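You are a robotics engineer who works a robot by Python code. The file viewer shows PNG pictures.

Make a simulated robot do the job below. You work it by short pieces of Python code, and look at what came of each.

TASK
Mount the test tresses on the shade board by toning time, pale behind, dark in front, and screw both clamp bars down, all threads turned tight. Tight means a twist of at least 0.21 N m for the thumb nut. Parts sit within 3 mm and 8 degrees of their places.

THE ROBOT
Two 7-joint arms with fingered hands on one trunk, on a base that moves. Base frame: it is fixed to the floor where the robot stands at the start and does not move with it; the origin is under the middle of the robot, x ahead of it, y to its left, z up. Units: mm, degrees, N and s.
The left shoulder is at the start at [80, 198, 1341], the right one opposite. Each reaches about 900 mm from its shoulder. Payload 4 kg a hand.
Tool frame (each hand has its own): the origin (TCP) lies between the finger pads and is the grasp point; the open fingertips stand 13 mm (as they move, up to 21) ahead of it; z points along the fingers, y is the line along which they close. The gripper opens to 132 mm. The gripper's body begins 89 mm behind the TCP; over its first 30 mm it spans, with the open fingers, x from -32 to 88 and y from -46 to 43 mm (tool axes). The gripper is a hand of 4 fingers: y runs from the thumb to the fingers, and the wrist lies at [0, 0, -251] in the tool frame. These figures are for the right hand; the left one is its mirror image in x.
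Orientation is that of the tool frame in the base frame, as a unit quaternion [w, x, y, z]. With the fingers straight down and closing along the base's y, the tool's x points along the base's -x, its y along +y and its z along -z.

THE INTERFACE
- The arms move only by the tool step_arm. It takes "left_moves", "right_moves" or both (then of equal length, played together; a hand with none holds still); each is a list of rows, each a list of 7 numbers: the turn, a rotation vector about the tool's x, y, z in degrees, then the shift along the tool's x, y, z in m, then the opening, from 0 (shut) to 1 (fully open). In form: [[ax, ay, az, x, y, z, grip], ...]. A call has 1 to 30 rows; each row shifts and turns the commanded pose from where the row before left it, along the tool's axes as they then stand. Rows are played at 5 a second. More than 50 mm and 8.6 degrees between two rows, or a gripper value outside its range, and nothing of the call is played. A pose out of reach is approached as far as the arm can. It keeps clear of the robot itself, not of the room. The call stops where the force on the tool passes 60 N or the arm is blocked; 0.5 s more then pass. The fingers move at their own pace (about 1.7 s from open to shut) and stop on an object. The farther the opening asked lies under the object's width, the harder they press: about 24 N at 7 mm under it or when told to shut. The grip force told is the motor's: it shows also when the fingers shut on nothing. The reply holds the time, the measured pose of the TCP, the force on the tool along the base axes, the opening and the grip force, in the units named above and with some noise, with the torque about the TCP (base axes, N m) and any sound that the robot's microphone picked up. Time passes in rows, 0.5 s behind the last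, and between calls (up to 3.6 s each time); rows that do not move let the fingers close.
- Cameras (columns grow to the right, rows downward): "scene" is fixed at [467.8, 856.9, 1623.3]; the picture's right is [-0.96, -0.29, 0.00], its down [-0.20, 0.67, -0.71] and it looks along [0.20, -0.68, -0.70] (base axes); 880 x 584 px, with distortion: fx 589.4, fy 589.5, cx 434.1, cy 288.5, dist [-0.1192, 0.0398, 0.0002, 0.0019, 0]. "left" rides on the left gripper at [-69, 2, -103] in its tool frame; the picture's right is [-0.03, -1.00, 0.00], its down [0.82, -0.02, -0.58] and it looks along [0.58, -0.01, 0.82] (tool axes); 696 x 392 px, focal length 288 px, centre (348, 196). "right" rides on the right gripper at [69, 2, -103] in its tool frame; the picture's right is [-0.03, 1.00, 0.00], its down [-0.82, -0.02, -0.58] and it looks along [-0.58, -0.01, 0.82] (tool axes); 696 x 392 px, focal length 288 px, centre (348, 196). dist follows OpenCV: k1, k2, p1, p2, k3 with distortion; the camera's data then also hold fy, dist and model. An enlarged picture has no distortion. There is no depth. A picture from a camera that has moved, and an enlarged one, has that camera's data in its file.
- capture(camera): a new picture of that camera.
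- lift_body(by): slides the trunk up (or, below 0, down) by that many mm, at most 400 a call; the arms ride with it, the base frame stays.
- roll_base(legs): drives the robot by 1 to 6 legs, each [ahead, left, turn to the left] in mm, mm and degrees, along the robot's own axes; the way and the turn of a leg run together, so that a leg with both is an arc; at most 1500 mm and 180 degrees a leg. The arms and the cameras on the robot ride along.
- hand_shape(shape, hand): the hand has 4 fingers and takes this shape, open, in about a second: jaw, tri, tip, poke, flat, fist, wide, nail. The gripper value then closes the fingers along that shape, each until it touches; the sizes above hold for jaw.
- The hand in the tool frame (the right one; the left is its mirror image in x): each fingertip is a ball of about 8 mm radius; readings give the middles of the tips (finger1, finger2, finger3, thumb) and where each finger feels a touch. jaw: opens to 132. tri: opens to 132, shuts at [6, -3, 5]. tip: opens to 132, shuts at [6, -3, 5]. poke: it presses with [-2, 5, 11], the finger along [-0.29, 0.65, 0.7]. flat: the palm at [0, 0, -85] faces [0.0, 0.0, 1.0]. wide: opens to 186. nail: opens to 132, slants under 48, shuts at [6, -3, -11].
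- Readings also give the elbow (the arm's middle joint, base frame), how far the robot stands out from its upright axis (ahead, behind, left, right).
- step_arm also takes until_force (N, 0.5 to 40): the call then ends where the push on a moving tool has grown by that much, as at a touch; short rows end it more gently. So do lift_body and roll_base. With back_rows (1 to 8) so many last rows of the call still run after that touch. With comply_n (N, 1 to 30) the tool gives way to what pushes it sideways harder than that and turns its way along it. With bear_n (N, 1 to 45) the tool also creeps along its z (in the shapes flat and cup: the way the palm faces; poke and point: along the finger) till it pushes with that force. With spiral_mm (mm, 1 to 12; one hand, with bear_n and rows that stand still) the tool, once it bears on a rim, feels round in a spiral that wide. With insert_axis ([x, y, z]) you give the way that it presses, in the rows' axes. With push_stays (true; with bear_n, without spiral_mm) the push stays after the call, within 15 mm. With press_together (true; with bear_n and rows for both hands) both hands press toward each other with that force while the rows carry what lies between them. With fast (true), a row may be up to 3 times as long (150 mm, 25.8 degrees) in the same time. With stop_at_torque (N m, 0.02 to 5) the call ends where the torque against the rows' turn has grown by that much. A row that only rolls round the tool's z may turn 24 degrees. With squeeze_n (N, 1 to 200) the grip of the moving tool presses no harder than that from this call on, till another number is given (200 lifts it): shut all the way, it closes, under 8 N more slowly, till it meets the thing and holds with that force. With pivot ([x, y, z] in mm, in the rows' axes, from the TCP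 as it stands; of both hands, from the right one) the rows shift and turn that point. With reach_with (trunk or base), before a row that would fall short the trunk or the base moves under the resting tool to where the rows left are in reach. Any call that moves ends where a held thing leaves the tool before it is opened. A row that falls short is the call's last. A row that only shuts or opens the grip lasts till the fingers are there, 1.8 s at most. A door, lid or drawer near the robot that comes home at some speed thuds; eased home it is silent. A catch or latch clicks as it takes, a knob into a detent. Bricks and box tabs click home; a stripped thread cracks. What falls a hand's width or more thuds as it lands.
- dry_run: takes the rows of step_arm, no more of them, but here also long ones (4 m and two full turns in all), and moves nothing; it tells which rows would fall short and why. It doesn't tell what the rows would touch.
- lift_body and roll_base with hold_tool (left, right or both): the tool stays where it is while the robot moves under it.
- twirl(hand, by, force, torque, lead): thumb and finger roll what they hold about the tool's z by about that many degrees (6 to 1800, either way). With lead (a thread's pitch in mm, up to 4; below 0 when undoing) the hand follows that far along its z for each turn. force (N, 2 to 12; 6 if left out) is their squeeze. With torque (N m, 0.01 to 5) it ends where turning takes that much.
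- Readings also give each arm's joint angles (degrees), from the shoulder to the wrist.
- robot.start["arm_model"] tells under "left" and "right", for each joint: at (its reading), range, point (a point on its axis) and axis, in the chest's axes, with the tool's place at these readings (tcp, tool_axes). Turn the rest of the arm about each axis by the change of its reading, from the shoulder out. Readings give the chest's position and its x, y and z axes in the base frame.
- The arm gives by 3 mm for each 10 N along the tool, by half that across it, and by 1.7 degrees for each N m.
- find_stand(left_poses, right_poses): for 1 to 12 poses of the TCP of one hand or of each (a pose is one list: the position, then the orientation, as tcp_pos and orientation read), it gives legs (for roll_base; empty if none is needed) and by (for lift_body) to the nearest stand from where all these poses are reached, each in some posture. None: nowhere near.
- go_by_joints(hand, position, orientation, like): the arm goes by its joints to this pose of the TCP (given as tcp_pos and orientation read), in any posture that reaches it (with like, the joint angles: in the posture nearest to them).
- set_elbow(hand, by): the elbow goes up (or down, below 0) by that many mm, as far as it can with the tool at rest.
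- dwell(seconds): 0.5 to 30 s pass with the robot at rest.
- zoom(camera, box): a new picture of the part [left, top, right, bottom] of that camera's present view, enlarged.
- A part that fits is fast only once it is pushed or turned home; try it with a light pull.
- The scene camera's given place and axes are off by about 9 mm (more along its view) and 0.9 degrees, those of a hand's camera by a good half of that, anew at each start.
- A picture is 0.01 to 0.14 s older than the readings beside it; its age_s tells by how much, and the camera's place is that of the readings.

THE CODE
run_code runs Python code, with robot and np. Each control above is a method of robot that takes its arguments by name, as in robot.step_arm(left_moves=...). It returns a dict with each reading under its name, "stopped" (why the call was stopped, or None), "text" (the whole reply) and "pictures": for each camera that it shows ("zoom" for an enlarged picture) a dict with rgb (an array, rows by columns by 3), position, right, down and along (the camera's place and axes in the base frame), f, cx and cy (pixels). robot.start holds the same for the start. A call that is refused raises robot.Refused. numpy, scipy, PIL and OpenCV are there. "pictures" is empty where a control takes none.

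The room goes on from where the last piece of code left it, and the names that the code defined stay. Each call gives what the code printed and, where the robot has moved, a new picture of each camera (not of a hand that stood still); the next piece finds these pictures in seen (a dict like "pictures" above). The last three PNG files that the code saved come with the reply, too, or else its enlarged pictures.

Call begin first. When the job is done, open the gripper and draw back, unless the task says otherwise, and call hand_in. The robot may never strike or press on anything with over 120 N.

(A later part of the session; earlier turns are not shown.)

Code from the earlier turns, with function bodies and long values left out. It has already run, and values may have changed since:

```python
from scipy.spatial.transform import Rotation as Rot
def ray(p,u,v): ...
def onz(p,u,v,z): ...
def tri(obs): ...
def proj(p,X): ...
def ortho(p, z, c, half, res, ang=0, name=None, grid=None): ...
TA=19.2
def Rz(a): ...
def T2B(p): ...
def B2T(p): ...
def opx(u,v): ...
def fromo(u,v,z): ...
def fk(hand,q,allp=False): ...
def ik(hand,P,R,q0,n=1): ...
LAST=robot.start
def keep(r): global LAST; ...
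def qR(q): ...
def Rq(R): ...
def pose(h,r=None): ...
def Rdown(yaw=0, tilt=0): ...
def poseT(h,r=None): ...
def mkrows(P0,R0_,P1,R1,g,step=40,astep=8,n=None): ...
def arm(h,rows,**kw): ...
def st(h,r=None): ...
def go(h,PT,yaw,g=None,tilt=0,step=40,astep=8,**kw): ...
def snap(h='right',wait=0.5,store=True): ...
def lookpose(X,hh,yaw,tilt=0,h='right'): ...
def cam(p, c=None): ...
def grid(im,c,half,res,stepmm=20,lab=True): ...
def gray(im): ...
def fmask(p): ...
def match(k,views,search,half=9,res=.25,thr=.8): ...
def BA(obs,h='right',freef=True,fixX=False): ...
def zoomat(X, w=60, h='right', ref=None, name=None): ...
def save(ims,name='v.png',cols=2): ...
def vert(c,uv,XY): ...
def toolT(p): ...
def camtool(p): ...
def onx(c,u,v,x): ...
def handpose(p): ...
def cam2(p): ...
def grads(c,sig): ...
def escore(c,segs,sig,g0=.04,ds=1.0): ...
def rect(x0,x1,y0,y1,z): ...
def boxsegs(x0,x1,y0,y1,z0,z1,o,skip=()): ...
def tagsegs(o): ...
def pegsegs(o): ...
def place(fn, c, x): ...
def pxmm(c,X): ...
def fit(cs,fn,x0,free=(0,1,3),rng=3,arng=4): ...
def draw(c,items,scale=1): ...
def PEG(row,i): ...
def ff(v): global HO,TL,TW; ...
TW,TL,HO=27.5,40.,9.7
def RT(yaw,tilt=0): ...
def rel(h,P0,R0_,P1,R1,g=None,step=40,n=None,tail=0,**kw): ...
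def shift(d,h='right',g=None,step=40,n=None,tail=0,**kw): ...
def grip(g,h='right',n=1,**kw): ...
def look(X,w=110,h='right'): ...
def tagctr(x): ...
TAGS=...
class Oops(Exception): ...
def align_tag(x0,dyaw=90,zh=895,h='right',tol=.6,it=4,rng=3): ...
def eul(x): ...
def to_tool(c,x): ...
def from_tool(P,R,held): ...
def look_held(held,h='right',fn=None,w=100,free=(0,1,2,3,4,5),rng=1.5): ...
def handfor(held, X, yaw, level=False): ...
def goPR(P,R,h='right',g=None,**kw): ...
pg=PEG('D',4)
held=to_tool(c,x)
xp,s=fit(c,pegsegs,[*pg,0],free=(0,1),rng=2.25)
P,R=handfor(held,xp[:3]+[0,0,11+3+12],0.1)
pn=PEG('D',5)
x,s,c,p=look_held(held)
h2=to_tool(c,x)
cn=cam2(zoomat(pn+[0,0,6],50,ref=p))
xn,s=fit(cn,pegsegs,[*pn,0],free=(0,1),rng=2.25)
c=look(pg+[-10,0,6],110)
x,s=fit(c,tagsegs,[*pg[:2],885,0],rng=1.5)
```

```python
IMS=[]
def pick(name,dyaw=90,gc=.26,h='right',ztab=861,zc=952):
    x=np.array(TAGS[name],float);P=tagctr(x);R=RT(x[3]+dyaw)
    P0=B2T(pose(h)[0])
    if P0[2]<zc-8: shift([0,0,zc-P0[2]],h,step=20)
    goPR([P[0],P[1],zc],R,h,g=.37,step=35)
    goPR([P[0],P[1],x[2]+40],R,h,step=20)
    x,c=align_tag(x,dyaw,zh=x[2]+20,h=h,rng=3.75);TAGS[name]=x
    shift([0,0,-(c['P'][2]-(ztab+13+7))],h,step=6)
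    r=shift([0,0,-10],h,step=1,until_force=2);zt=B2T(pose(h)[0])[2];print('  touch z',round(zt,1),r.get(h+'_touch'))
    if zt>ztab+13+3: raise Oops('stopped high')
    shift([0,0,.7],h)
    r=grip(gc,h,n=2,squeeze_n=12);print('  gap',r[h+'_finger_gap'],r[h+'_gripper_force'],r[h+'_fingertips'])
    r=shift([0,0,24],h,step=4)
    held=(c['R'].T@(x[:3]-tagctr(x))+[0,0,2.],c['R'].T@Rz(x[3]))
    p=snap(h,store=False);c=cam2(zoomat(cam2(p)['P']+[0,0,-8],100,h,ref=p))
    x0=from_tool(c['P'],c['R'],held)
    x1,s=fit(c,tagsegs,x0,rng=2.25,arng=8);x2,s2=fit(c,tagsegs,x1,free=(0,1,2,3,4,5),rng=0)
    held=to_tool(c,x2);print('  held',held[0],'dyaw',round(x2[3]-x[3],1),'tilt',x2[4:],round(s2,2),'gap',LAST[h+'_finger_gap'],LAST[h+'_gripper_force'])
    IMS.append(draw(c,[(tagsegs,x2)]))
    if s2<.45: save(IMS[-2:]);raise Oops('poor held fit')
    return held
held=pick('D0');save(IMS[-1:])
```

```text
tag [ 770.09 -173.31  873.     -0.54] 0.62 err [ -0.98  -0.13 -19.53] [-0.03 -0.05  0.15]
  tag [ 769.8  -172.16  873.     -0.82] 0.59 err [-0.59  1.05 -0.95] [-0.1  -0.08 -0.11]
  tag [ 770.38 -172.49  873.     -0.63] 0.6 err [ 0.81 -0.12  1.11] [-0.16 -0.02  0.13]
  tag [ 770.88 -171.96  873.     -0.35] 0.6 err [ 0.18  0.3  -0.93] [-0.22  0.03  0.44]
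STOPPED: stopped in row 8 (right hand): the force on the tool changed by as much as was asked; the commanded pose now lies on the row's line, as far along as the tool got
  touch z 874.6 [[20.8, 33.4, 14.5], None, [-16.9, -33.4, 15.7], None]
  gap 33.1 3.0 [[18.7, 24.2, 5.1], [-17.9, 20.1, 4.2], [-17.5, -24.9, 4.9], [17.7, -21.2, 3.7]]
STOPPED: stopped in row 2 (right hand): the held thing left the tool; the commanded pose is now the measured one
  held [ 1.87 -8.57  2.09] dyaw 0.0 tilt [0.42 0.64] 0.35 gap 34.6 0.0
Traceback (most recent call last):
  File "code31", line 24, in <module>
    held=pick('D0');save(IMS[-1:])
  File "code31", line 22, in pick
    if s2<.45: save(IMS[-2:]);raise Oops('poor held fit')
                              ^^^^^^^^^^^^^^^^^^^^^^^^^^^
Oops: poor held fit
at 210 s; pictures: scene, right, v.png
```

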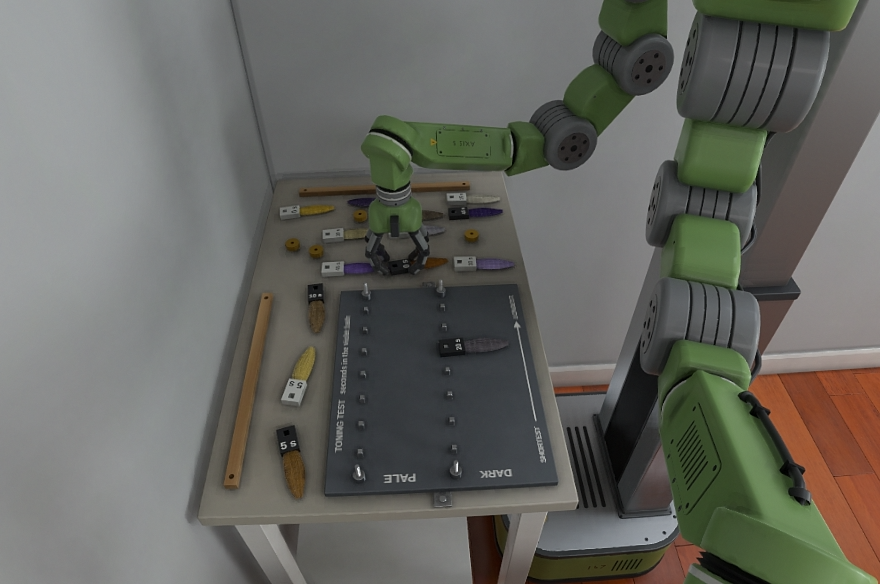

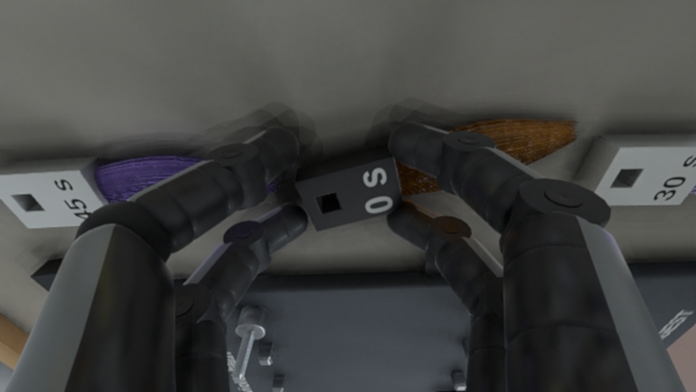

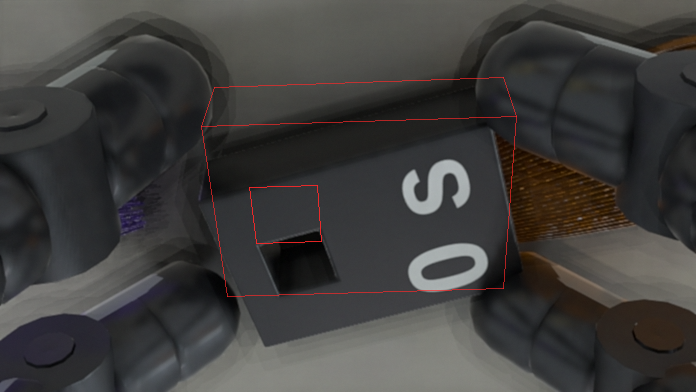

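```python
st('right');r=grip(.37,n=2);r=shift([0,0,35],step=7)
c=look([760,-170,870],120);x,s=fit(c,tagsegs,[770,-168,873,8],rng=4.5,arng=10);print(x,s)
save([draw(c,[(tagsegs,x)],2)]);TAGS['D0']=x
```

```text
right T [ 758.84 -173.83  876.5 ] ypr [89.19  0.07  0.09] F [ 0.32 -0.    2.5 ] gap 34.6 gf 0.0 q [-14.3, -15.3, 43.3, 75.5, 133.0, 130.2, -32.1]
[ 765.87 -167.97  873.     14.17] 0.4048402805977988
at 213 s; pictures: scene, right, v.png
```

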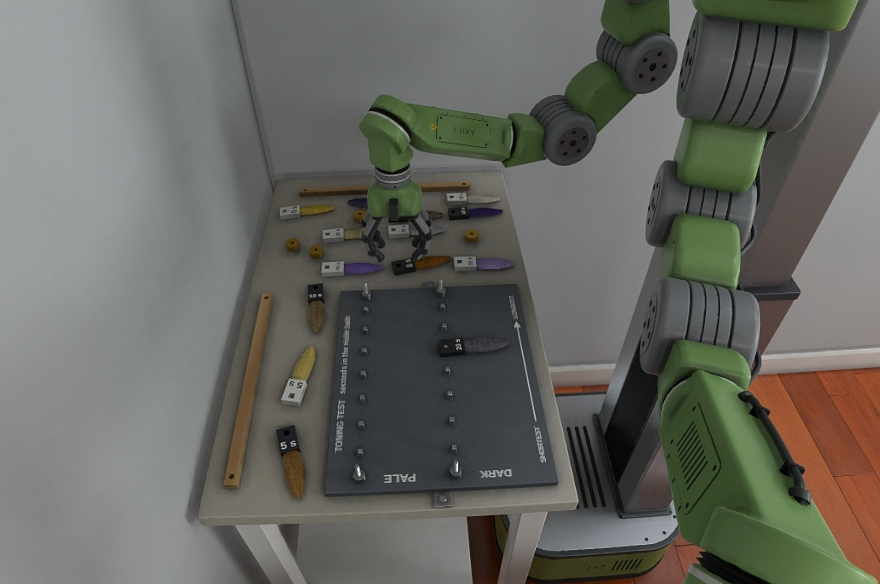

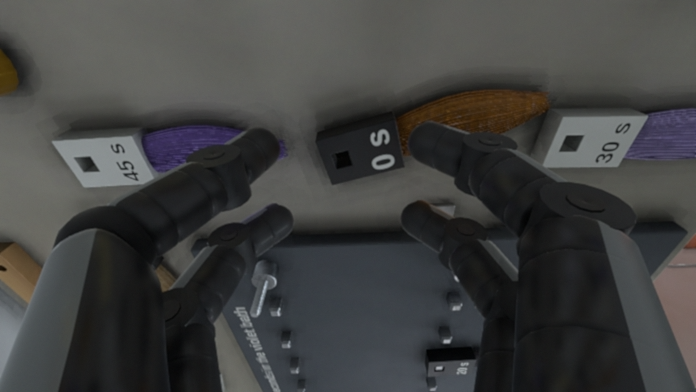

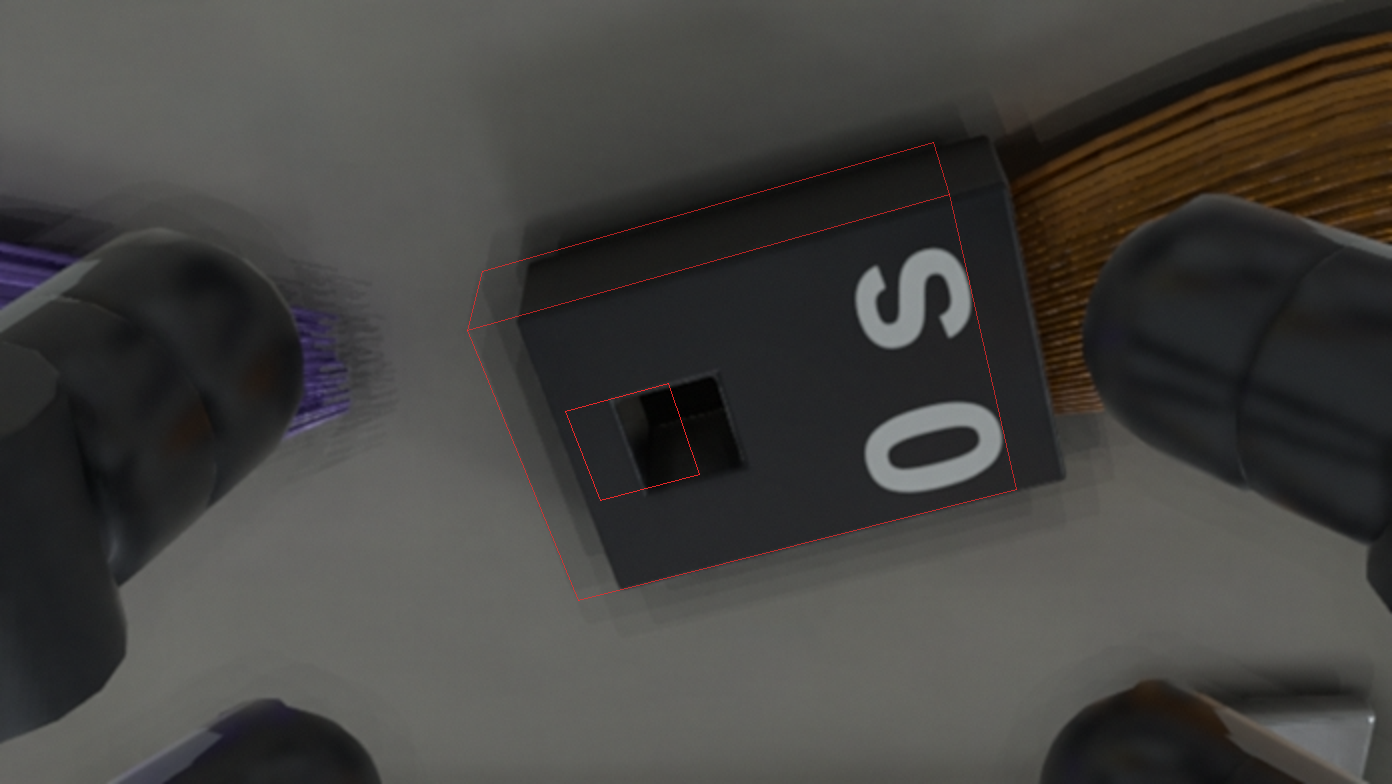

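```python
x,s=fit(c,tagsegs,[762,-169,873,14],rng=2.25,arng=2);print(x,s);TAGS['D0']=x
def pick(name,dyaw=90,gc=0,h='right',ztab=861,zc=952,sq=10,near=False):
    x=np.array(TAGS[name],float);P=tagctr(x);R=RT(x[3]+dyaw)
    P0=B2T(pose(h)[0])
    if not near:
        if P0[2]<zc-8: shift([0,0,zc-P0[2]],h,step=20)
        goPR([P[0],P[1],zc],R,h,g=.37,step=35)
    goPR([P[0],P[1],x[2]+40],R,h,step=20)
    x,c=align_tag(x,dyaw,zh=x[2]+20,h=h,rng=3.75,it=3);TAGS[name]=x
    e=tagctr(x)-c['P']
    shift([e[0]*.7,e[1]*.7,-(c['P'][2]-(ztab+13+7))],h,step=6)
    r=shift([0,0,-10],h,step=1,until_force=2);zt=B2T(pose(h)[0])[2];print('  touch z',round(zt,1),r.get(h+'_touch'))
    if zt>ztab+13+3: raise Oops('stopped high')
    shift([0,0,.7],h)
    r=grip(gc,h,n=2,squeeze_n=sq);print('  gap',r[h+'_finger_gap'],r[h+'_gripper_force'],r[h+'_fingertips'])
    r=shift([0,0,24],h,step=4)
    if r['stopped']: raise Oops('lost')
    held=(c['R'].T@(x[:3]-tagctr(x))+[0,0,2.],c['R'].T@Rz(x[3]))
    p=snap(h,store=False);c=cam2(zoomat(cam2(p)['P']+[0,0,-8],100,h,ref=p))
    x0=from_tool(c['P'],c['R'],held)
    x1,s=fit(c,tagsegs,x0,rng=3,arng=12);x2,s2=fit(c,tagsegs,x1,free=(0,1,2,3,4,5),rng=0)
    held=to_tool(c,x2);print('  held',held[0],'dyaw',round(x2[3]-x[3],1),'tilt',x2[4:],round(s2,2),'gap',LAST[h+'_finger_gap'],LAST[h+'_gripper_force'],LAST[h+'_fingertips'])
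    IMS.append(draw(c,[(tagsegs,x2)]))
    if s2<.45: save(IMS[-1:]);raise Oops('poor held fit')
    return held
held=pick('D0',near=True);save(IMS[-1:])
```

```text
[ 761.92 -168.88  873.     14.23] 0.6353045018081492
  tag [ 761.4  -168.85  873.     13.89] 0.65 err [ -1.35  -0.32 -19.46] [ 0.03 -0.12 -0.4 ]
  tag [ 761.81 -169.13  873.     13.83] 0.65 err [ 0.18 -0.26 -0.86] [ 0.3   0.24 -0.  ]
STOPPED: stopped in row 8 (right hand): the force on the tool changed by as much as was asked; the commanded pose now lies on the row's line, as far along as the tool got
  touch z 875.3 [[17.8, 33.7, 15.1], None, [-20.8, -31.8, 14.2], None]
  gap 28.6 10.2 [[18.1, 21.7, 4.0], [-17.7, 13.7, 2.1], [-17.7, -25.3, 5.0], [18.4, -13.9, 2.6]]
  held [ -0.96 -11.68   1.91] dyaw 3.1 tilt [ 1.18 -1.02] 0.6 gap 27.8 9.8 [[18.1, 21.7, 4.0], [-17.7, 13.7, 2.1], [-17.7, -25.3, 5.0], [18.4, -13.9, 2.6]]
at 223 s; pictures: scene, right, v.png
```

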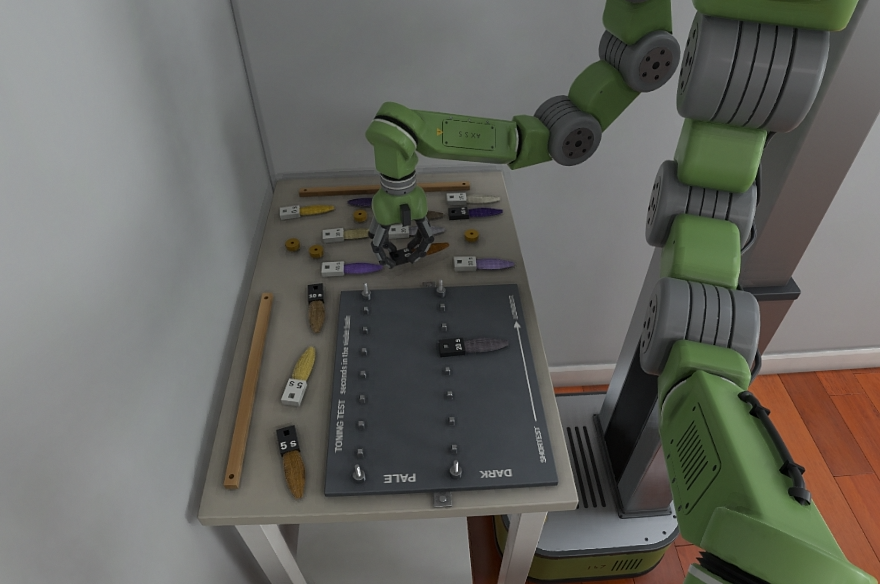

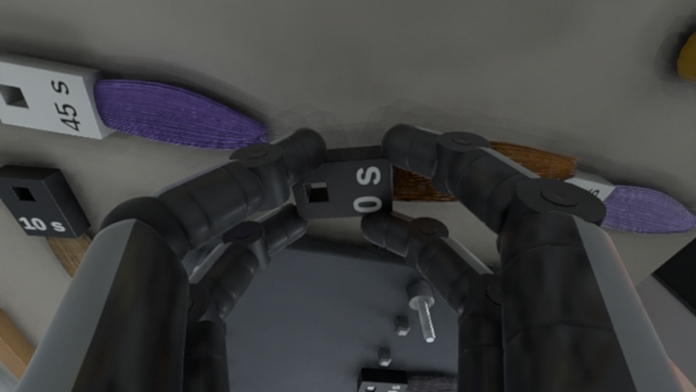

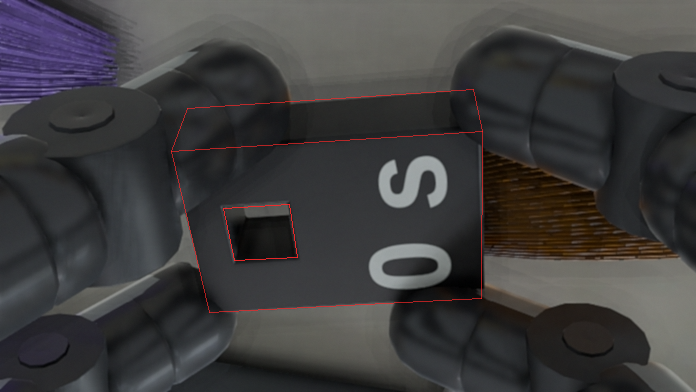

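```python
FILLED={('D',4):'D20'}
def circ(r,z,n=16,a0=0,a1=360):
    a=np.radians(np.linspace(a0,a1,n+1));p=[(r*np.cos(t),r*np.sin(t),z) for t in a];return [(p[i],p[i+1]) for i in range(n)]
def studsegs(o):
    a=np.degrees(np.arctan2(o[1],o[0]))
    return circ(8,11.2,20)+circ(2,35.6,10)+circ(8,0,8,a-70,a+70)
def pegtop(o): return rect(-2.65,2.65,-2.65,2.65,10.8)
def STUD(row,k): # k=0 left, 1 right
    p=PEG(row,0 if k==0 else 6).copy();p[1]+=36 if k==0 else -36;return p
def boardoff(row,i,p,h='right',side=1):
    j=i+side
    if j in(-1,7): X=STUD(row,0 if j<0 else 1);fn=studsegs;w=70;zz=15
    else: X=PEG(row,j);fn=pegtop if (row,j) in FILLED else pegsegs;w=50;zz=6
    cn=cam2(zoomat(X+[0,0,zz],w,h,ref=p));xn,s=fit(cn,fn,[*X,0],free=(0,1),rng=2.25)
    return xn[:3]-X,s,draw(cn,[(fn,xn)])
def put(name,row,i,held,h='right',side=1,zc=952,dyaw=90):
    pg=PEG(row,i);P0=B2T(pose(h)[0])
    if P0[2]<zc-8: shift([0,0,zc-P0[2]],h,step=12)
    P,R=handfor(held,pg+[0,0,11+42+12],0.1)
    r=goPR([P[0],P[1],zc],R,h,step=25,astep=5) if False else goPR([P[0],P[1],zc],R,h,step=25)
    if r['stopped']: raise Oops('carry')
    r=goPR(P,R,h,step=10)
    x,s,c,p=look_held(held,h);h1=to_tool(c,x)
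    xp,sp=fit(c,pegsegs,[*pg,0],free=(0,1),rng=2.25);print('  hover',x,round(s,2),h1[0],'peg',xp[:2]-pg[:2],round(sp,2))
    if s<.45 or sp<.45 or np.abs(x[:2]-pg[:2]).max()>6 or np.abs(x[4:]).max()>5: save([draw(c,[(tagsegs,x),(pegsegs,xp)],2)]);raise Oops('hover check')
    held=((held[0]+h1[0])/2 if np.linalg.norm(held[0]-h1[0])<1.2 else h1[0],h1[1])
    P,R=handfor(held,xp[:3]+[0,0,11+4+12],0.1)
    r=rel(h,c['P'],c['R'],P,R,step=8)
    for k in range(3):
        p=snap(h,store=False);c=cam2(p);x=from_tool(c['P'],c['R'],held)
        off,s,im=boardoff(row,i,p,h,side)
        if s<.45: off=np.zeros(3)
        e=(pg+off)[:2]-x[:2];print('  low: err',e,'off',off[:2],round(s,2),'z',round(x[2],1))
        if np.abs(e).max()<.7: break
        shift([e[0],e[1],0],h)
    IMS.append(im)
    r=shift([0,0,-(x[2]-885)-2],h,step=1,until_force=4)
    x,s,c,p=look_held(held,h);print('  down',x,round(s,2),'tcp z',round(c['P'][2],1),B2T(LAST[h+'_wrist_force']))
    IMS.append(draw(c,[(tagsegs,x)]))
    if c['P'][2]>889.5: save(IMS[-2:]);raise Oops('not seated')
    release(name,row,i,c,p,h,side,dyaw)
def release(name,row,i,c,p,h='right',side=1,dyaw=90):
    pg=PEG(row,i)
    off,s,im=boardoff(row,i,p,h,side)
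    if s<.45: off=np.zeros(3)
    shift([0,0,1.5],h);grip(.36,h,n=2)
    P=pg+off+[HO-TL/2,0,0];P[2]=c['P'][2]+2.5
    rel(h,c['P']+[0,0,1.5],c['R'],P,RT(dyaw+.1),n=3)
    shift([0,0,24],h,step=6)
    c=look(pg+[-10,0,6],110,h);x,s=fit(c,tagsegs,[*pg[:2],885,0],rng=1.5,arng=6);print('  placed',name,x,round(s,2),x[:2]-pg[:2])
    IMS.append(draw(c,[(tagsegs,x)]));FILLED[row,i]=name
    shift([0,0,40],h,step=15)
put('D0','D',0,held);save(IMS[-3:])
```

```text
hover [686.63 226.98 938.08   1.87   1.51   1.39] 0.64 [ -1.44 -11.54   2.12] peg [0.14 0.5 ] 0.6
  low: err [-0.9 -0.7] off [0.02 0.82] 0.72 z 900.3
  low: err [0.51 0.17] off [ 0.36 -0.12] 0.71 z 900.6
STOPPED: stopped in row 18 (right hand): the force on the tool changed by as much as was asked; the commanded pose now lies on the row's line, as far along as the tool got
  down [684.42 227.31 883.38   2.6    1.31   0.68] 0.55 tcp z 886.6 [ 0.35 -2.03  0.7 ]
  placed D0 [683.82 225.88 885.    -2.52] 0.61 [-0.8   0.48]
at 243 s; pictures: scene, right, v.png
```

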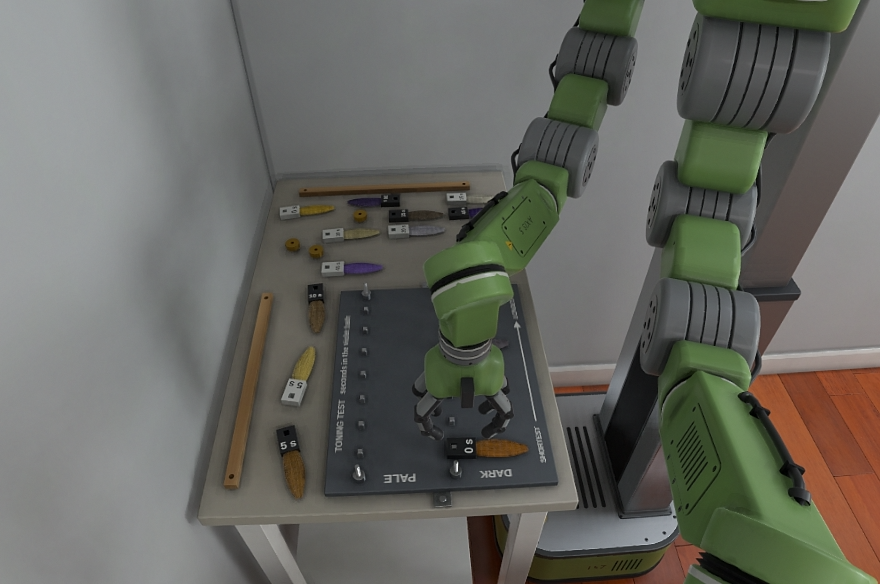

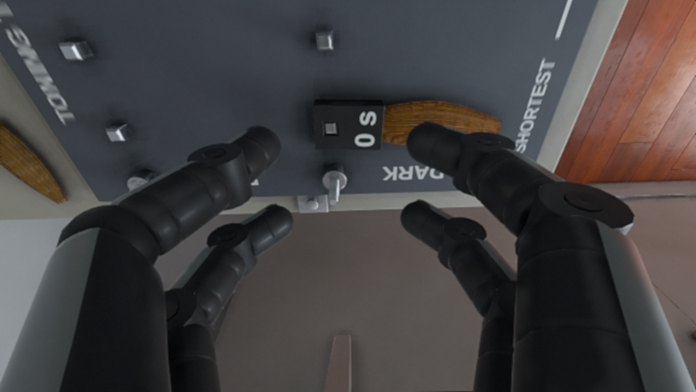

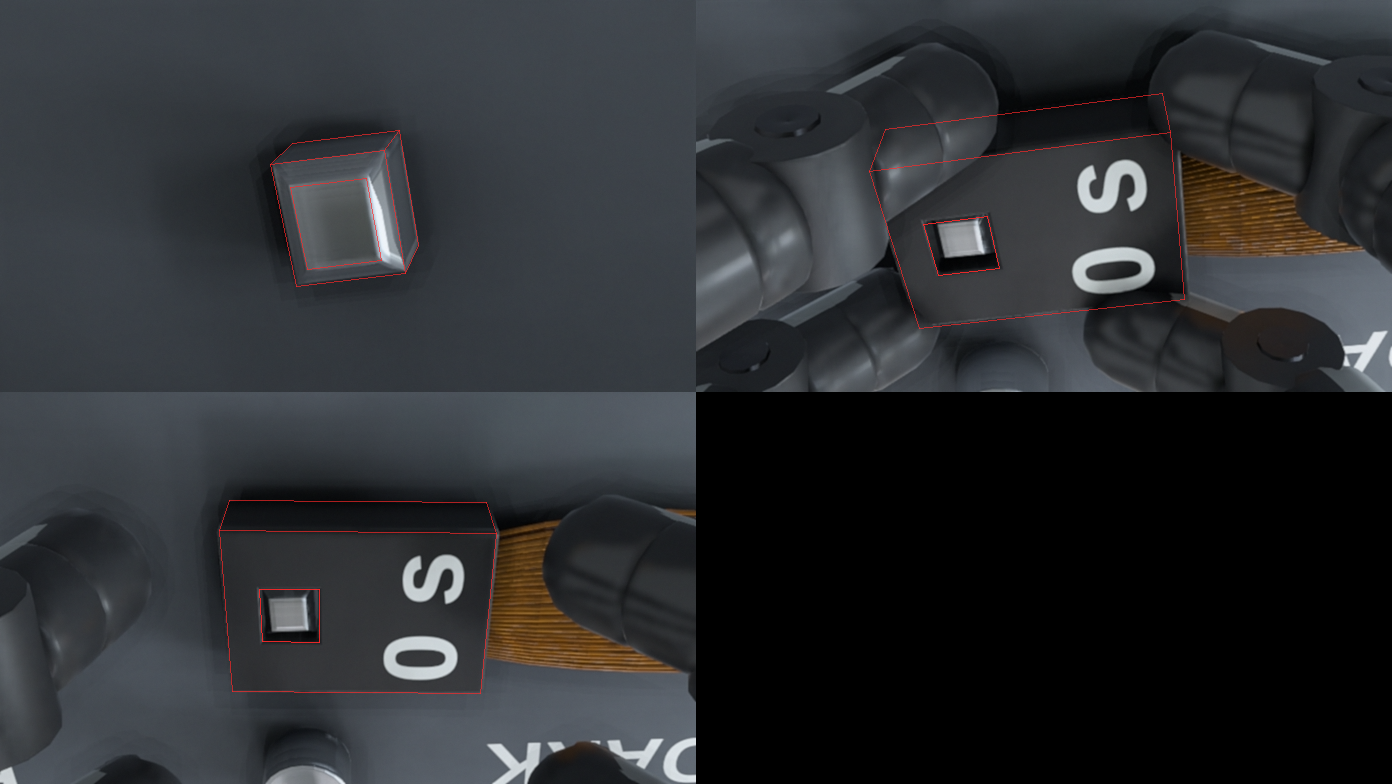

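```python
held=pick('D15');put('D15','D',3,held);save(IMS[-4:])
```

```text
tag [ 771.19 -328.26  873.      1.33] 0.61 err [ -1.87  -1.66 -20.77] [ 0.29 -0.19  1.6 ]
  tag [ 770.93 -328.45  873.      0.98] 0.58 err [-0.53 -0.06  0.13] [ 0.39  0.38 -0.48]
STOPPED: stopped in row 8 (right hand): the force on the tool changed by as much as was asked; the commanded pose now lies on the row's line, as far along as the tool got
  touch z 874.9 [None, [-21.2, 33.2, 13.7], None, None]
  gap 25.0 7.6 [[17.2, 16.2, 3.0], [-17.2, 21.0, 3.9], [-18.3, -14.1, 3.7], [20.4, -18.9, 5.2]]
  held [  2.4  -13.2    2.27] dyaw -8.1 tilt [ 0.98 -1.07] 0.44 gap 24.6 7.2 [[18.0, 13.4, 1.8], [-17.2, 21.0, 3.9], [-17.5, -12.5, 2.2], [20.4, -18.9, 5.2]]
Traceback (most recent call last):
  File "code35", line 2, in <module>
    held=pick('D15');put('D15','D',3,held);save(IMS[-4:])
  File "code33", line 25, in pick
    if s2<.45: save(IMS[-1:]);raise Oops('poor held fit')
                              ^^^^^^^^^^^^^^^^^^^^^^^^^^^
Oops: poor held fit
at 256 s; pictures: scene, right, v.png
```

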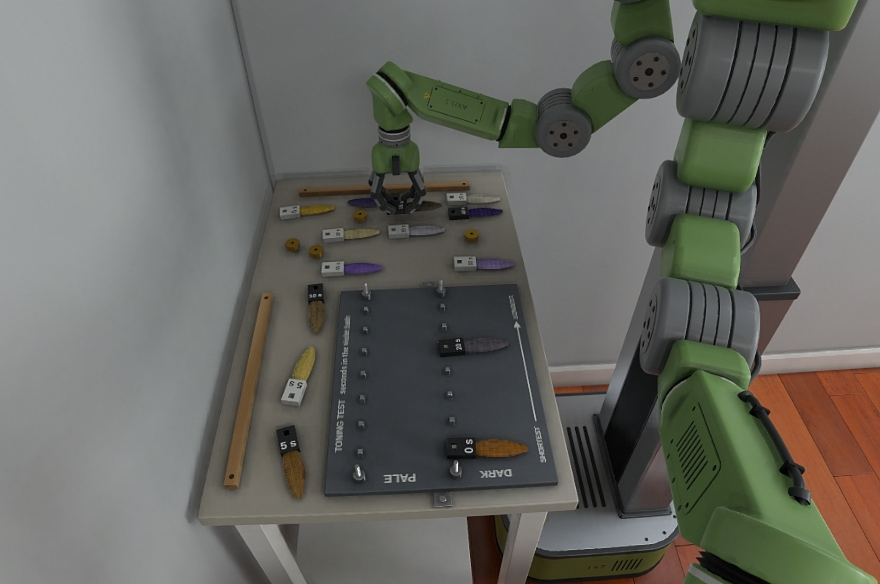

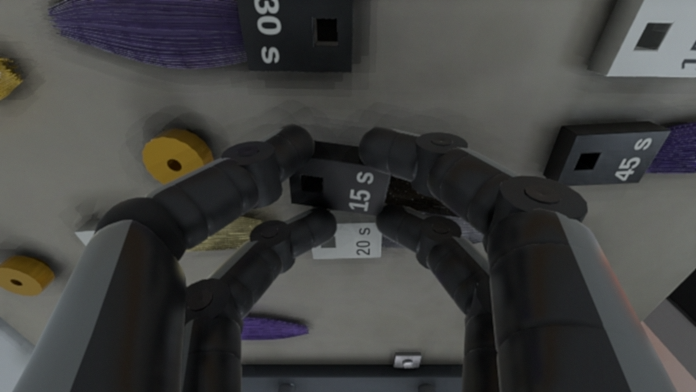

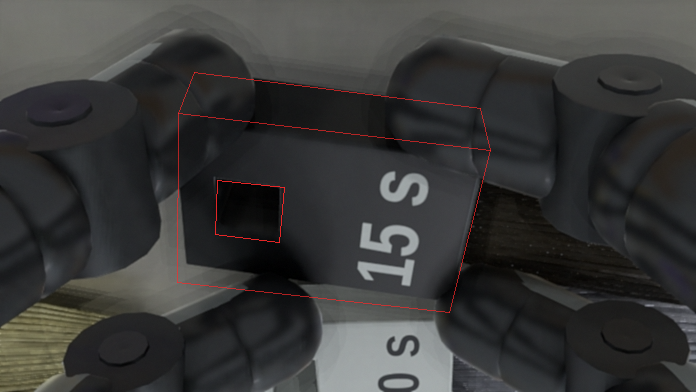

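```python
c=look(B2T(pose('right')[0])+[0,0,-8],100)
best=max([fit(c,tagsegs,[774,-330,897,-7,0,ro],free=(0,1,2,3,4,5),rng=1.5,arng=0) for ro in (-25,-15,15,25)],key=lambda a:a[1]);print(best)
a=draw(c,[(tagsegs,best[0])])
r=shift([0,0,-14],step=4);r=shift([0,0,-12],step=1,until_force=2);st('right')
r=shift([0,0,1]);r=grip(.37,n=2);r=shift([0,0,35],step=7)
c=look([760,-328,870],120);x,s=fit(c,tagsegs,[772,-329,873,-3],rng=6,arng=10);print(x,s)
save([a,draw(c,[(tagsegs,x)])]);TAGS['D15']=x
```

```text
(array([ 774.16, -328.32,  893.21,   -7.45,    3.5 ,  -11.17]), np.float64(0.5718741763215595))
STOPPED: stopped in row 7 (right hand): the force on the tool changed by as much as was asked; the commanded pose now lies on the row's line, as far along as the tool got
right T [ 759.46 -329.28  880.7 ] ypr [91.57 -0.43 -0.39] F [0.13 0.38 0.2 ] gap 23.5 gf 7.6 q [9.5, -18.7, 47.3, 74.9, 133.3, 129.2, -57.7]
[ 774.61 -327.94  873.      7.7 ] 0.6274600047245398
at 264 s; pictures: scene, right, v.png
```

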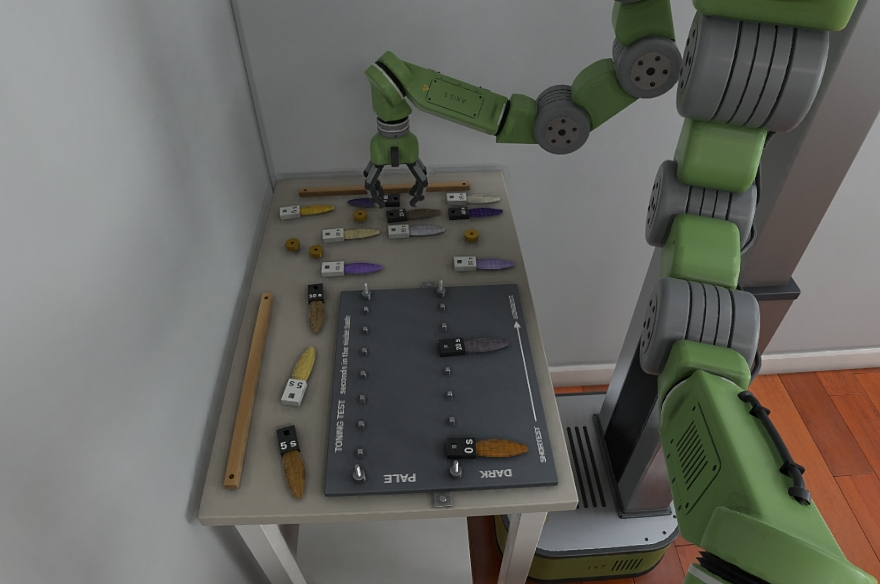

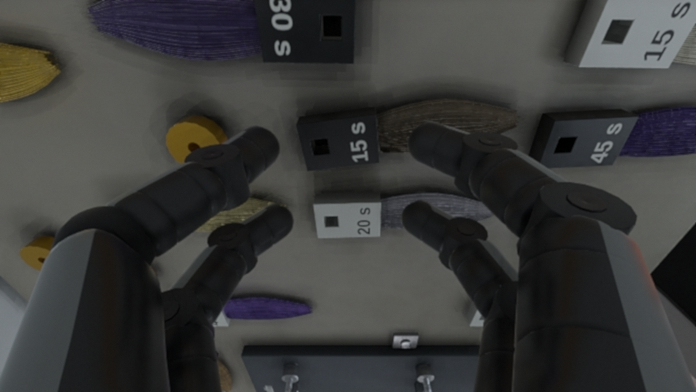

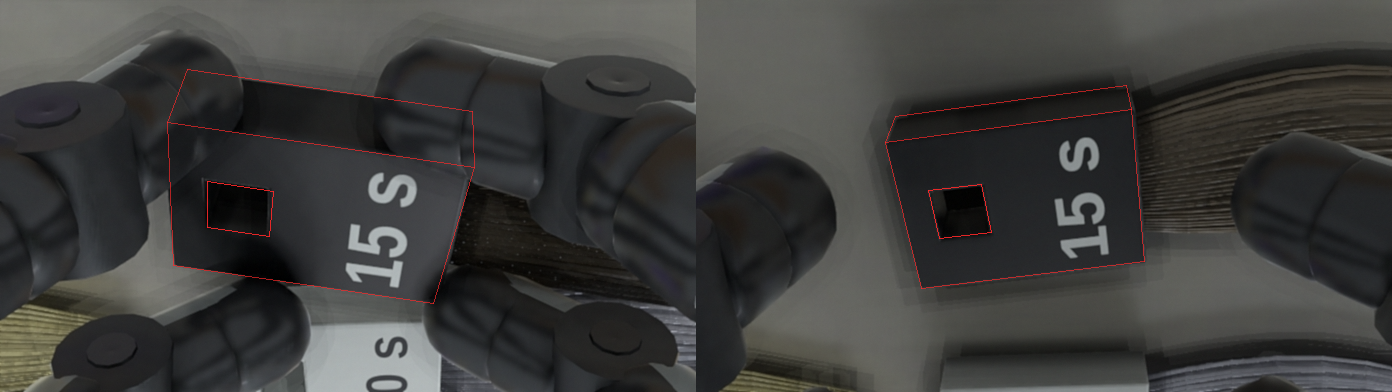

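```python
def pick(name,dyaw=90,gc=0,h='right',ztab=861,zc=952,sq=5,near=False,up=0):
    x=np.array(TAGS[name],float);P=tagctr(x);R=RT(x[3]+dyaw)
    P0=B2T(pose(h)[0])
    if not near:
        if P0[2]<zc-8: shift([0,0,zc-P0[2]],h,step=20)
        goPR([P[0],P[1],zc],R,h,g=.37,step=35)
    goPR([P[0],P[1],x[2]+40],R,h,step=20)
    x,c=align_tag(x,dyaw,zh=x[2]+20,h=h,rng=3.75,it=3);TAGS[name]=x
    e=tagctr(x)-c['P']
    shift([e[0]*.7,e[1]*.7,-(c['P'][2]-(ztab+13+7))],h,step=6)
    r=shift([0,0,-10],h,step=1,until_force=2.5);zt=B2T(pose(h)[0])[2];print('  touch z',round(zt,1),r.get(h+'_touch'))
    if zt>ztab+13+3: raise Oops('stopped high')
    if up: shift([0,0,up],h)
    r=grip(gc,h,n=2,squeeze_n=sq);print('  gap',r[h+'_finger_gap'],r[h+'_gripper_force'],r[h+'_fingertips'],r[h+'_wrist_force'])
    r=shift([0,0,24],h,step=4)
    if r['stopped']: raise Oops('lost')
    held=(c['R'].T@(x[:3]-tagctr(x))+[0,0,2.],c['R'].T@Rz(x[3]))
    p=snap(h,store=False);c=cam2(zoomat(cam2(p)['P']+[0,0,-8],100,h,ref=p))
    x0=from_tool(c['P'],c['R'],held)
    x1,s=fit(c,tagsegs,x0,rng=3,arng=12);x2,s2=max([fit(c,tagsegs,x1+[0,0,dz,0,0,ro],free=(0,1,2,3,4,5),rng=0) for dz,ro in((0,0),(-1,-7),(-1,7))],key=lambda a:a[1])
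    held=to_tool(c,x2);print('  held',held[0],'dyaw',round(x2[3]-x[3],1),'tilt',x2[4:],round(s2,2),'gap',LAST[h+'_finger_gap'],LAST[h+'_gripper_force'],LAST[h+'_fingertips'])
    IMS.append(draw(c,[(tagsegs,x2)]))
    global HELD;HELD=held
    if s2<.47 or np.abs(x2[4:]).max()>4: save(IMS[-1:]);raise Oops('poor held fit')
    return held
held=pick('D15',near=True);save(IMS[-1:])
```

```text
tag [ 775.17 -327.77  873.      7.66] 0.61 err [ -0.71  -0.92 -20.94] [ 0.08 -0.2   0.17]
  tag [ 775.27 -326.95  873.      7.5 ] 0.63 err [-0.07 -0.31 -0.41] [-0.04 -0.27  0.05]
STOPPED: stopped in row 9 (right hand): the force on the tool changed by as much as was asked; the commanded pose now lies on the row's line, as far along as the tool got
  touch z 874.2 [[19.7, 32.0, 13.7], None, [-17.0, -31.8, 14.0], None]
  gap 33.7 3.6 [[18.3, 22.5, 3.5], [-17.9, 23.6, 5.3], [-17.3, -27.8, 4.7], [18.4, -21.1, 3.9]] [-0.4, 0.4, 0.2]
  held [ -0.82 -12.24   1.18] dyaw 0.3 tilt [ 0.54 -4.73] 0.63 gap 33.8 3.5 [[18.3, 22.5, 3.5], [-17.9, 23.6, 5.3], [-17.3, -27.8, 4.7], [18.4, -21.1, 3.9]]
Traceback (most recent call last):
  File "code37", line 27, in <module>
    held=pick('D15',near=True);save(IMS[-1:])
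  File "code37", line 25, in pick
    if s2<.47 or np.abs(x2[4:]).max()>4: save(IMS[-1:]);raise Oops('poor held fit')
                                                        ^^^^^^^^^^^^^^^^^^^^^^^^^^^
Oops: poor held fit
at 273 s; pictures: scene, right, v.png
```

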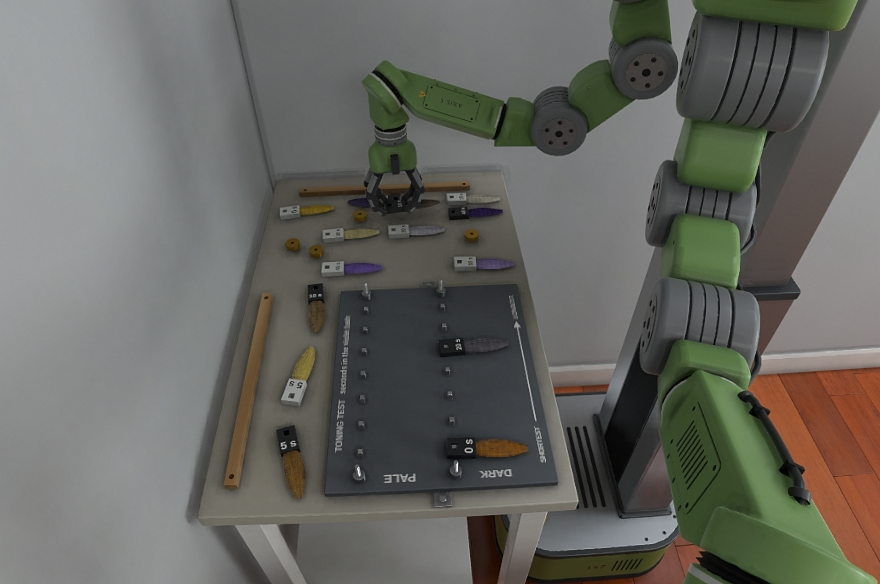

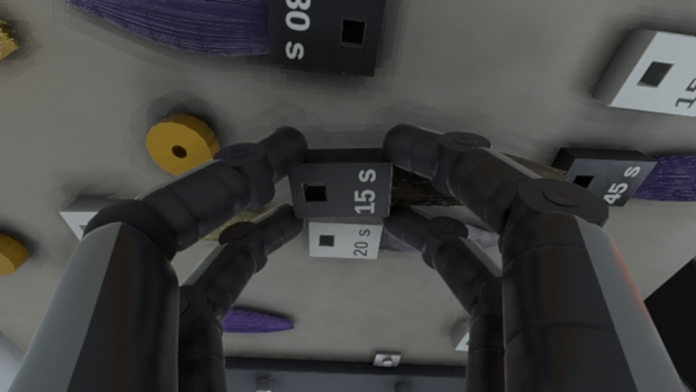

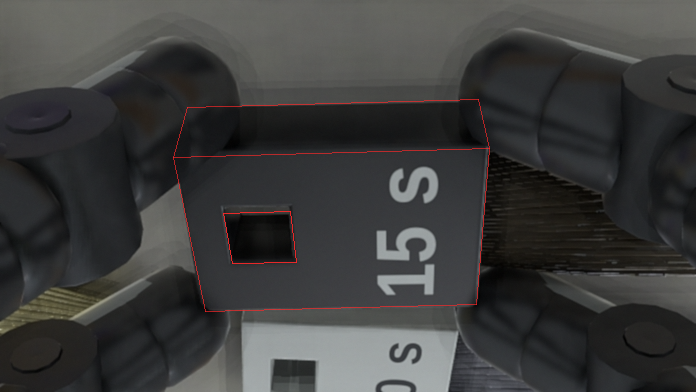

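```python
def mouth(held): return (held[0]+held[1]@np.array([0,0,-10.])+np.array([0,0,-10.]),held[1])
def put(name,row,i,held,h='right',side=1,zc=952,dyaw=90):
    pg=PEG(row,i);P0=B2T(pose(h)[0])
    if P0[2]<zc-8:
        r=shift([0,0,zc-P0[2]],h,step=10)
        if r['stopped']: raise Oops('lift')
    P,R=handfor(mouth(held),pg+[0,0,11+42+12],0.1)
    P0,R0_=pose(h);n=int(max(np.linalg.norm(B2T(P0)[:2]-P[:2])/22,np.degrees(Rot.from_matrix((Rz(-TA)@R0_).T@R).magnitude())/6.5))+1
    r=goPR([P[0],P[1],zc],R,h,n=min(n,30))
    if r['stopped']: raise Oops('carry')
    r=goPR(P,R,h,step=10)
    x,s,c,p=look_held(held,h);h1=to_tool(c,x)
    xp,sp=fit(c,pegsegs,[*pg,0],free=(0,1),rng=2.25);print('  hover',x,round(s,2),h1[0],'peg',xp[:2]-pg[:2],round(sp,2))
    if s<.45 or sp<.45 or np.abs(x[:2]-pg[:2]).max()>6 or np.abs(x[4:]).max()>7: save([draw(c,[(tagsegs,x),(pegsegs,xp)],2)]);raise Oops('hover check')
    held=((held[0]+h1[0])/2 if np.linalg.norm(held[0]-h1[0])<1.2 else h1[0],h1[1])
    global HELD;HELD=held
    P,R=handfor(mouth(held),xp[:3]+[0,0,11+4+12],0.1)
    r=rel(h,c['P'],c['R'],P,R,step=8)
    insert(name,row,i,held,h,side,dyaw)
def insert(name,row,i,held,h='right',side=1,dyaw=90):
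    pg=PEG(row,i)
    for k in range(3):
        p=snap(h,store=False);c=cam2(p);x=from_tool(c['P'],c['R'],mouth(held))
        off,s,im=boardoff(row,i,p,h,side)
        if s<.45: off=np.zeros(3)
        e=(pg+off)[:2]-x[:2];print('  low: err',e,'off',off[:2],round(s,2),'z',round(x[2],1))
        if np.abs(e).max()<.7: break
        shift([e[0],e[1],0],h)
    IMS.append(im)
    r=shift([0,0,-(x[2]-885)-2],h,step=1,until_force=3.5)
    x,s,c,p=look_held(held,h);print('  down',x,round(s,2),'tcp z',round(c['P'][2],1),B2T(LAST[h+'_wrist_force']))
    IMS.append(draw(c,[(tagsegs,x)]))
    if c['P'][2]>889.5 or x[2]>888 or s<.45: save(IMS[-2:]);raise Oops('not seated')
    release(name,row,i,c,p,h,side,dyaw)
put('D15','D',3,HELD);save(IMS[-3:])
```

```text
hover [686.74  88.9  937.53   0.13   0.91  -5.16] 0.63 [ -0.69 -12.44   1.15] peg [0.25 0.32] 0.64
  low: err [0.78 0.95] off [-0.21  0.08] 0.8 z 902.3
  low: err [1.03 0.05] off [0.03 0.15] 0.79 z 902.2
  low: err [-0.49 -0.21] off [0.1  0.29] 0.82 z 901.1
STOPPED: stopped in row 16 (right hand): the force on the tool changed by as much as was asked; the commanded pose now lies on the row's line, as far along as the tool got
  down [684.94  87.76 887.36  -1.53   0.07  -2.79] 0.58 tcp z 888.8 [-1.62 -0.39  1.1 ]
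  placed D15 [684.8   87.9  885.     1.01] 0.61 [-0.1  0.5]
at 295 s; pictures: scene, right, v.png
```

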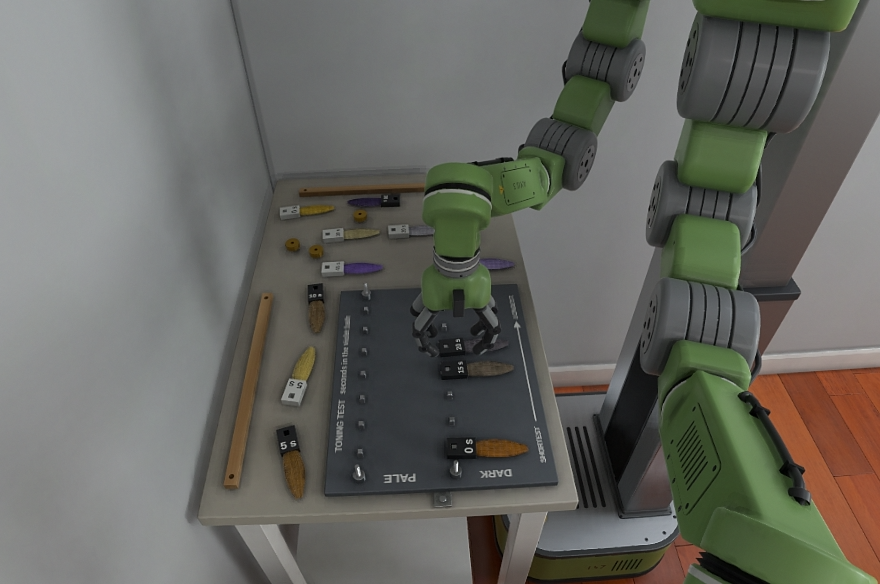

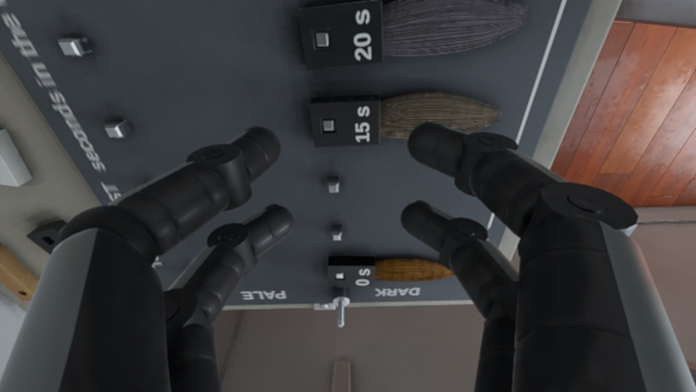

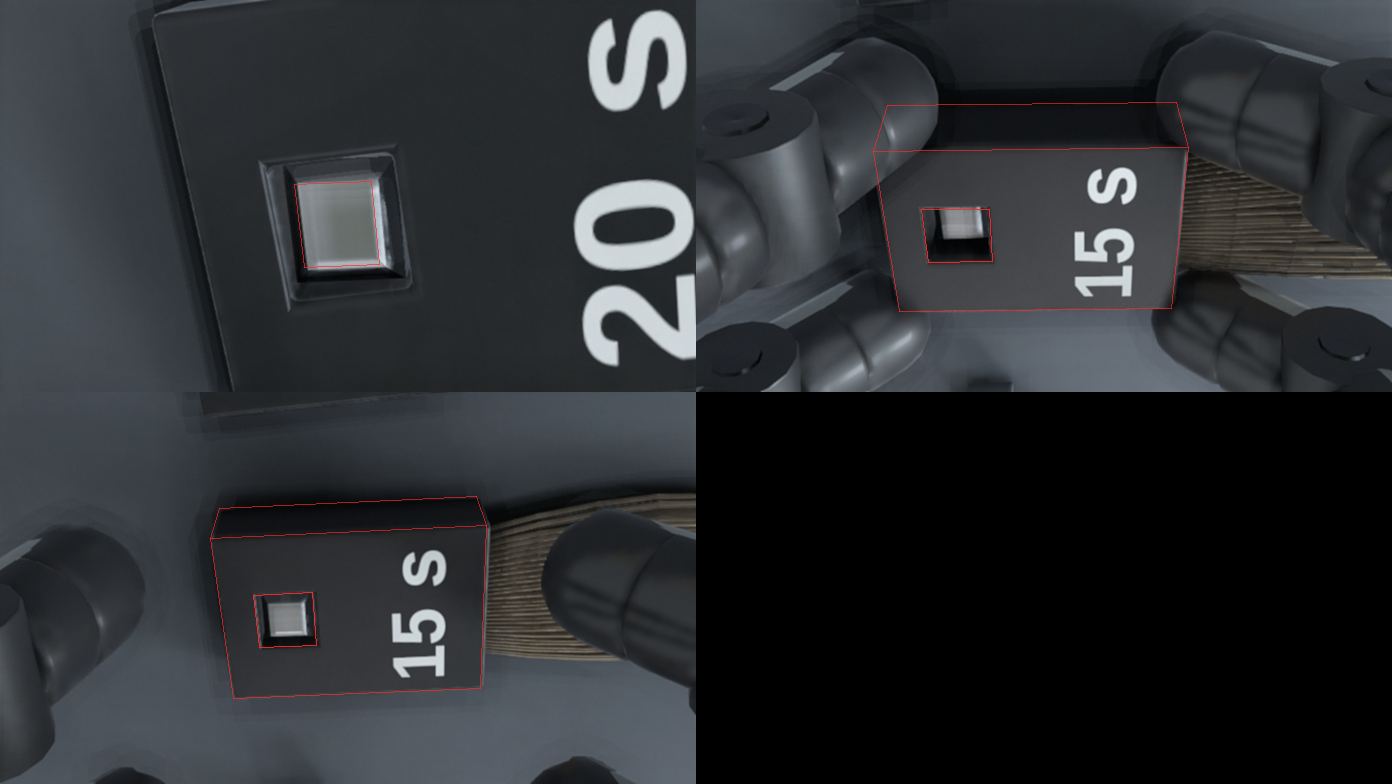

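```python
def reach(PT,yaw,h='right',tilt=0,dbase=(0,0,0),n=3):
    C=np.array(LAST['chest position'])+T2B(dbase);A=np.array(LAST['chest axes'])
    q,e=ik(h,A@(T2B(PT)-C),A@Rdown(yaw,tilt),np.array(LAST[h+'_joint angles']),n)
    return round(float(e),1),np.round(q)
print(LAST['chest position'])
for k,x in TAGS.items():
    if k in FILLED.values(): continue
    x=np.array(x,float);P=tagctr(x)
    for z in (874,952): print(k,z,*reach([P[0],P[1],z],x[3]+90))
for i in (0,1,2):
    for z in (886,952): print('P',i,z,*reach([807,PEG('P',i)[1],z],90))
```

```text
[323.9, 42.2, 1384.5]
P0 874 4.0 [  8.  66. -12.  19. 155.  86. -41.]
P0 952 0.0 [  8.  50.  10.  34. 142. 114. -53.]
P5 874 38.0 [-35.  67. -12.  19. 156.  83. -69.]
P5 952 17.6 [-35.  74. -12.  19. 152.  94. -74.]
P10 874 0.0 [  1.  17.  25.  55. 139. 120. -46.]
P10 952 0.0 [  1.  14.  38.  56. 128. 138. -57.]
P15 874 0.0 [ 26. -35.  42.  97. 132. 132. -74.]
P15 952 0.0 [ 26. -46.  66.  92. 121. 146. -84.]
P20 874 0.0 [  2. -14.  38.  81. 132. 132. -51.]
P20 952 0.0 [  2. -22.  60.  75. 120. 148. -63.]
P30 874 0.0 [-21. -33.  35. 103. 130. 134. -29.]
P30 952 0.0 [-21. -43.  58. 100. 116. 153. -43.]
P45 874 0.0 [-11.  18.  23.  56. 139. 120. -30.]
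P45 952 0.0 [-11.  15.  35.  58. 127. 139. -42.]
D5 874 77.5 [-41.  68. -12.  19. 158.  78.  92.]
D5 952 57.6 [-41.  75. -12.  19. 154.  89.  88.]
D10 874 0.0 [-17.  32.  12.  49. 143. 114.  64.]
D10 952 0.0 [-17.  30.  18.  57. 130. 134.  51.]
D30 874 155.0 [  -3.  -30.   94.    3.  140.   70. -171.]
D30 952 0.0 [ 17.  -2.  34.  86. 107. 163.  92.]
D45 874 0.0 [ 15. -37.  39. 102. 132. 132. -63.]
D45 952 0.0 [ 15. -48.  63.  98. 120. 147. -74.]
P 0 886 30.6 [-50.  68. -12.  19. 156.  85.  25.]
P 0 952 13.7 [-50.  74. -12.  19. 152.  95.  22.]
P 1 886 5.1 [-47.  68. -12.  19. 154.  88.  22.]
P 1 952 0.0 [-47.  54.   4.  33. 144. 112.  11.]
P 2 886 0.0 [-44.  44.   7.  38. 146. 107.  10.]
P 2 952 0.0 [-44.  40.  15.  45. 137. 124.   1.]
at 295 s; pictures: none, as the robot has not moved
```

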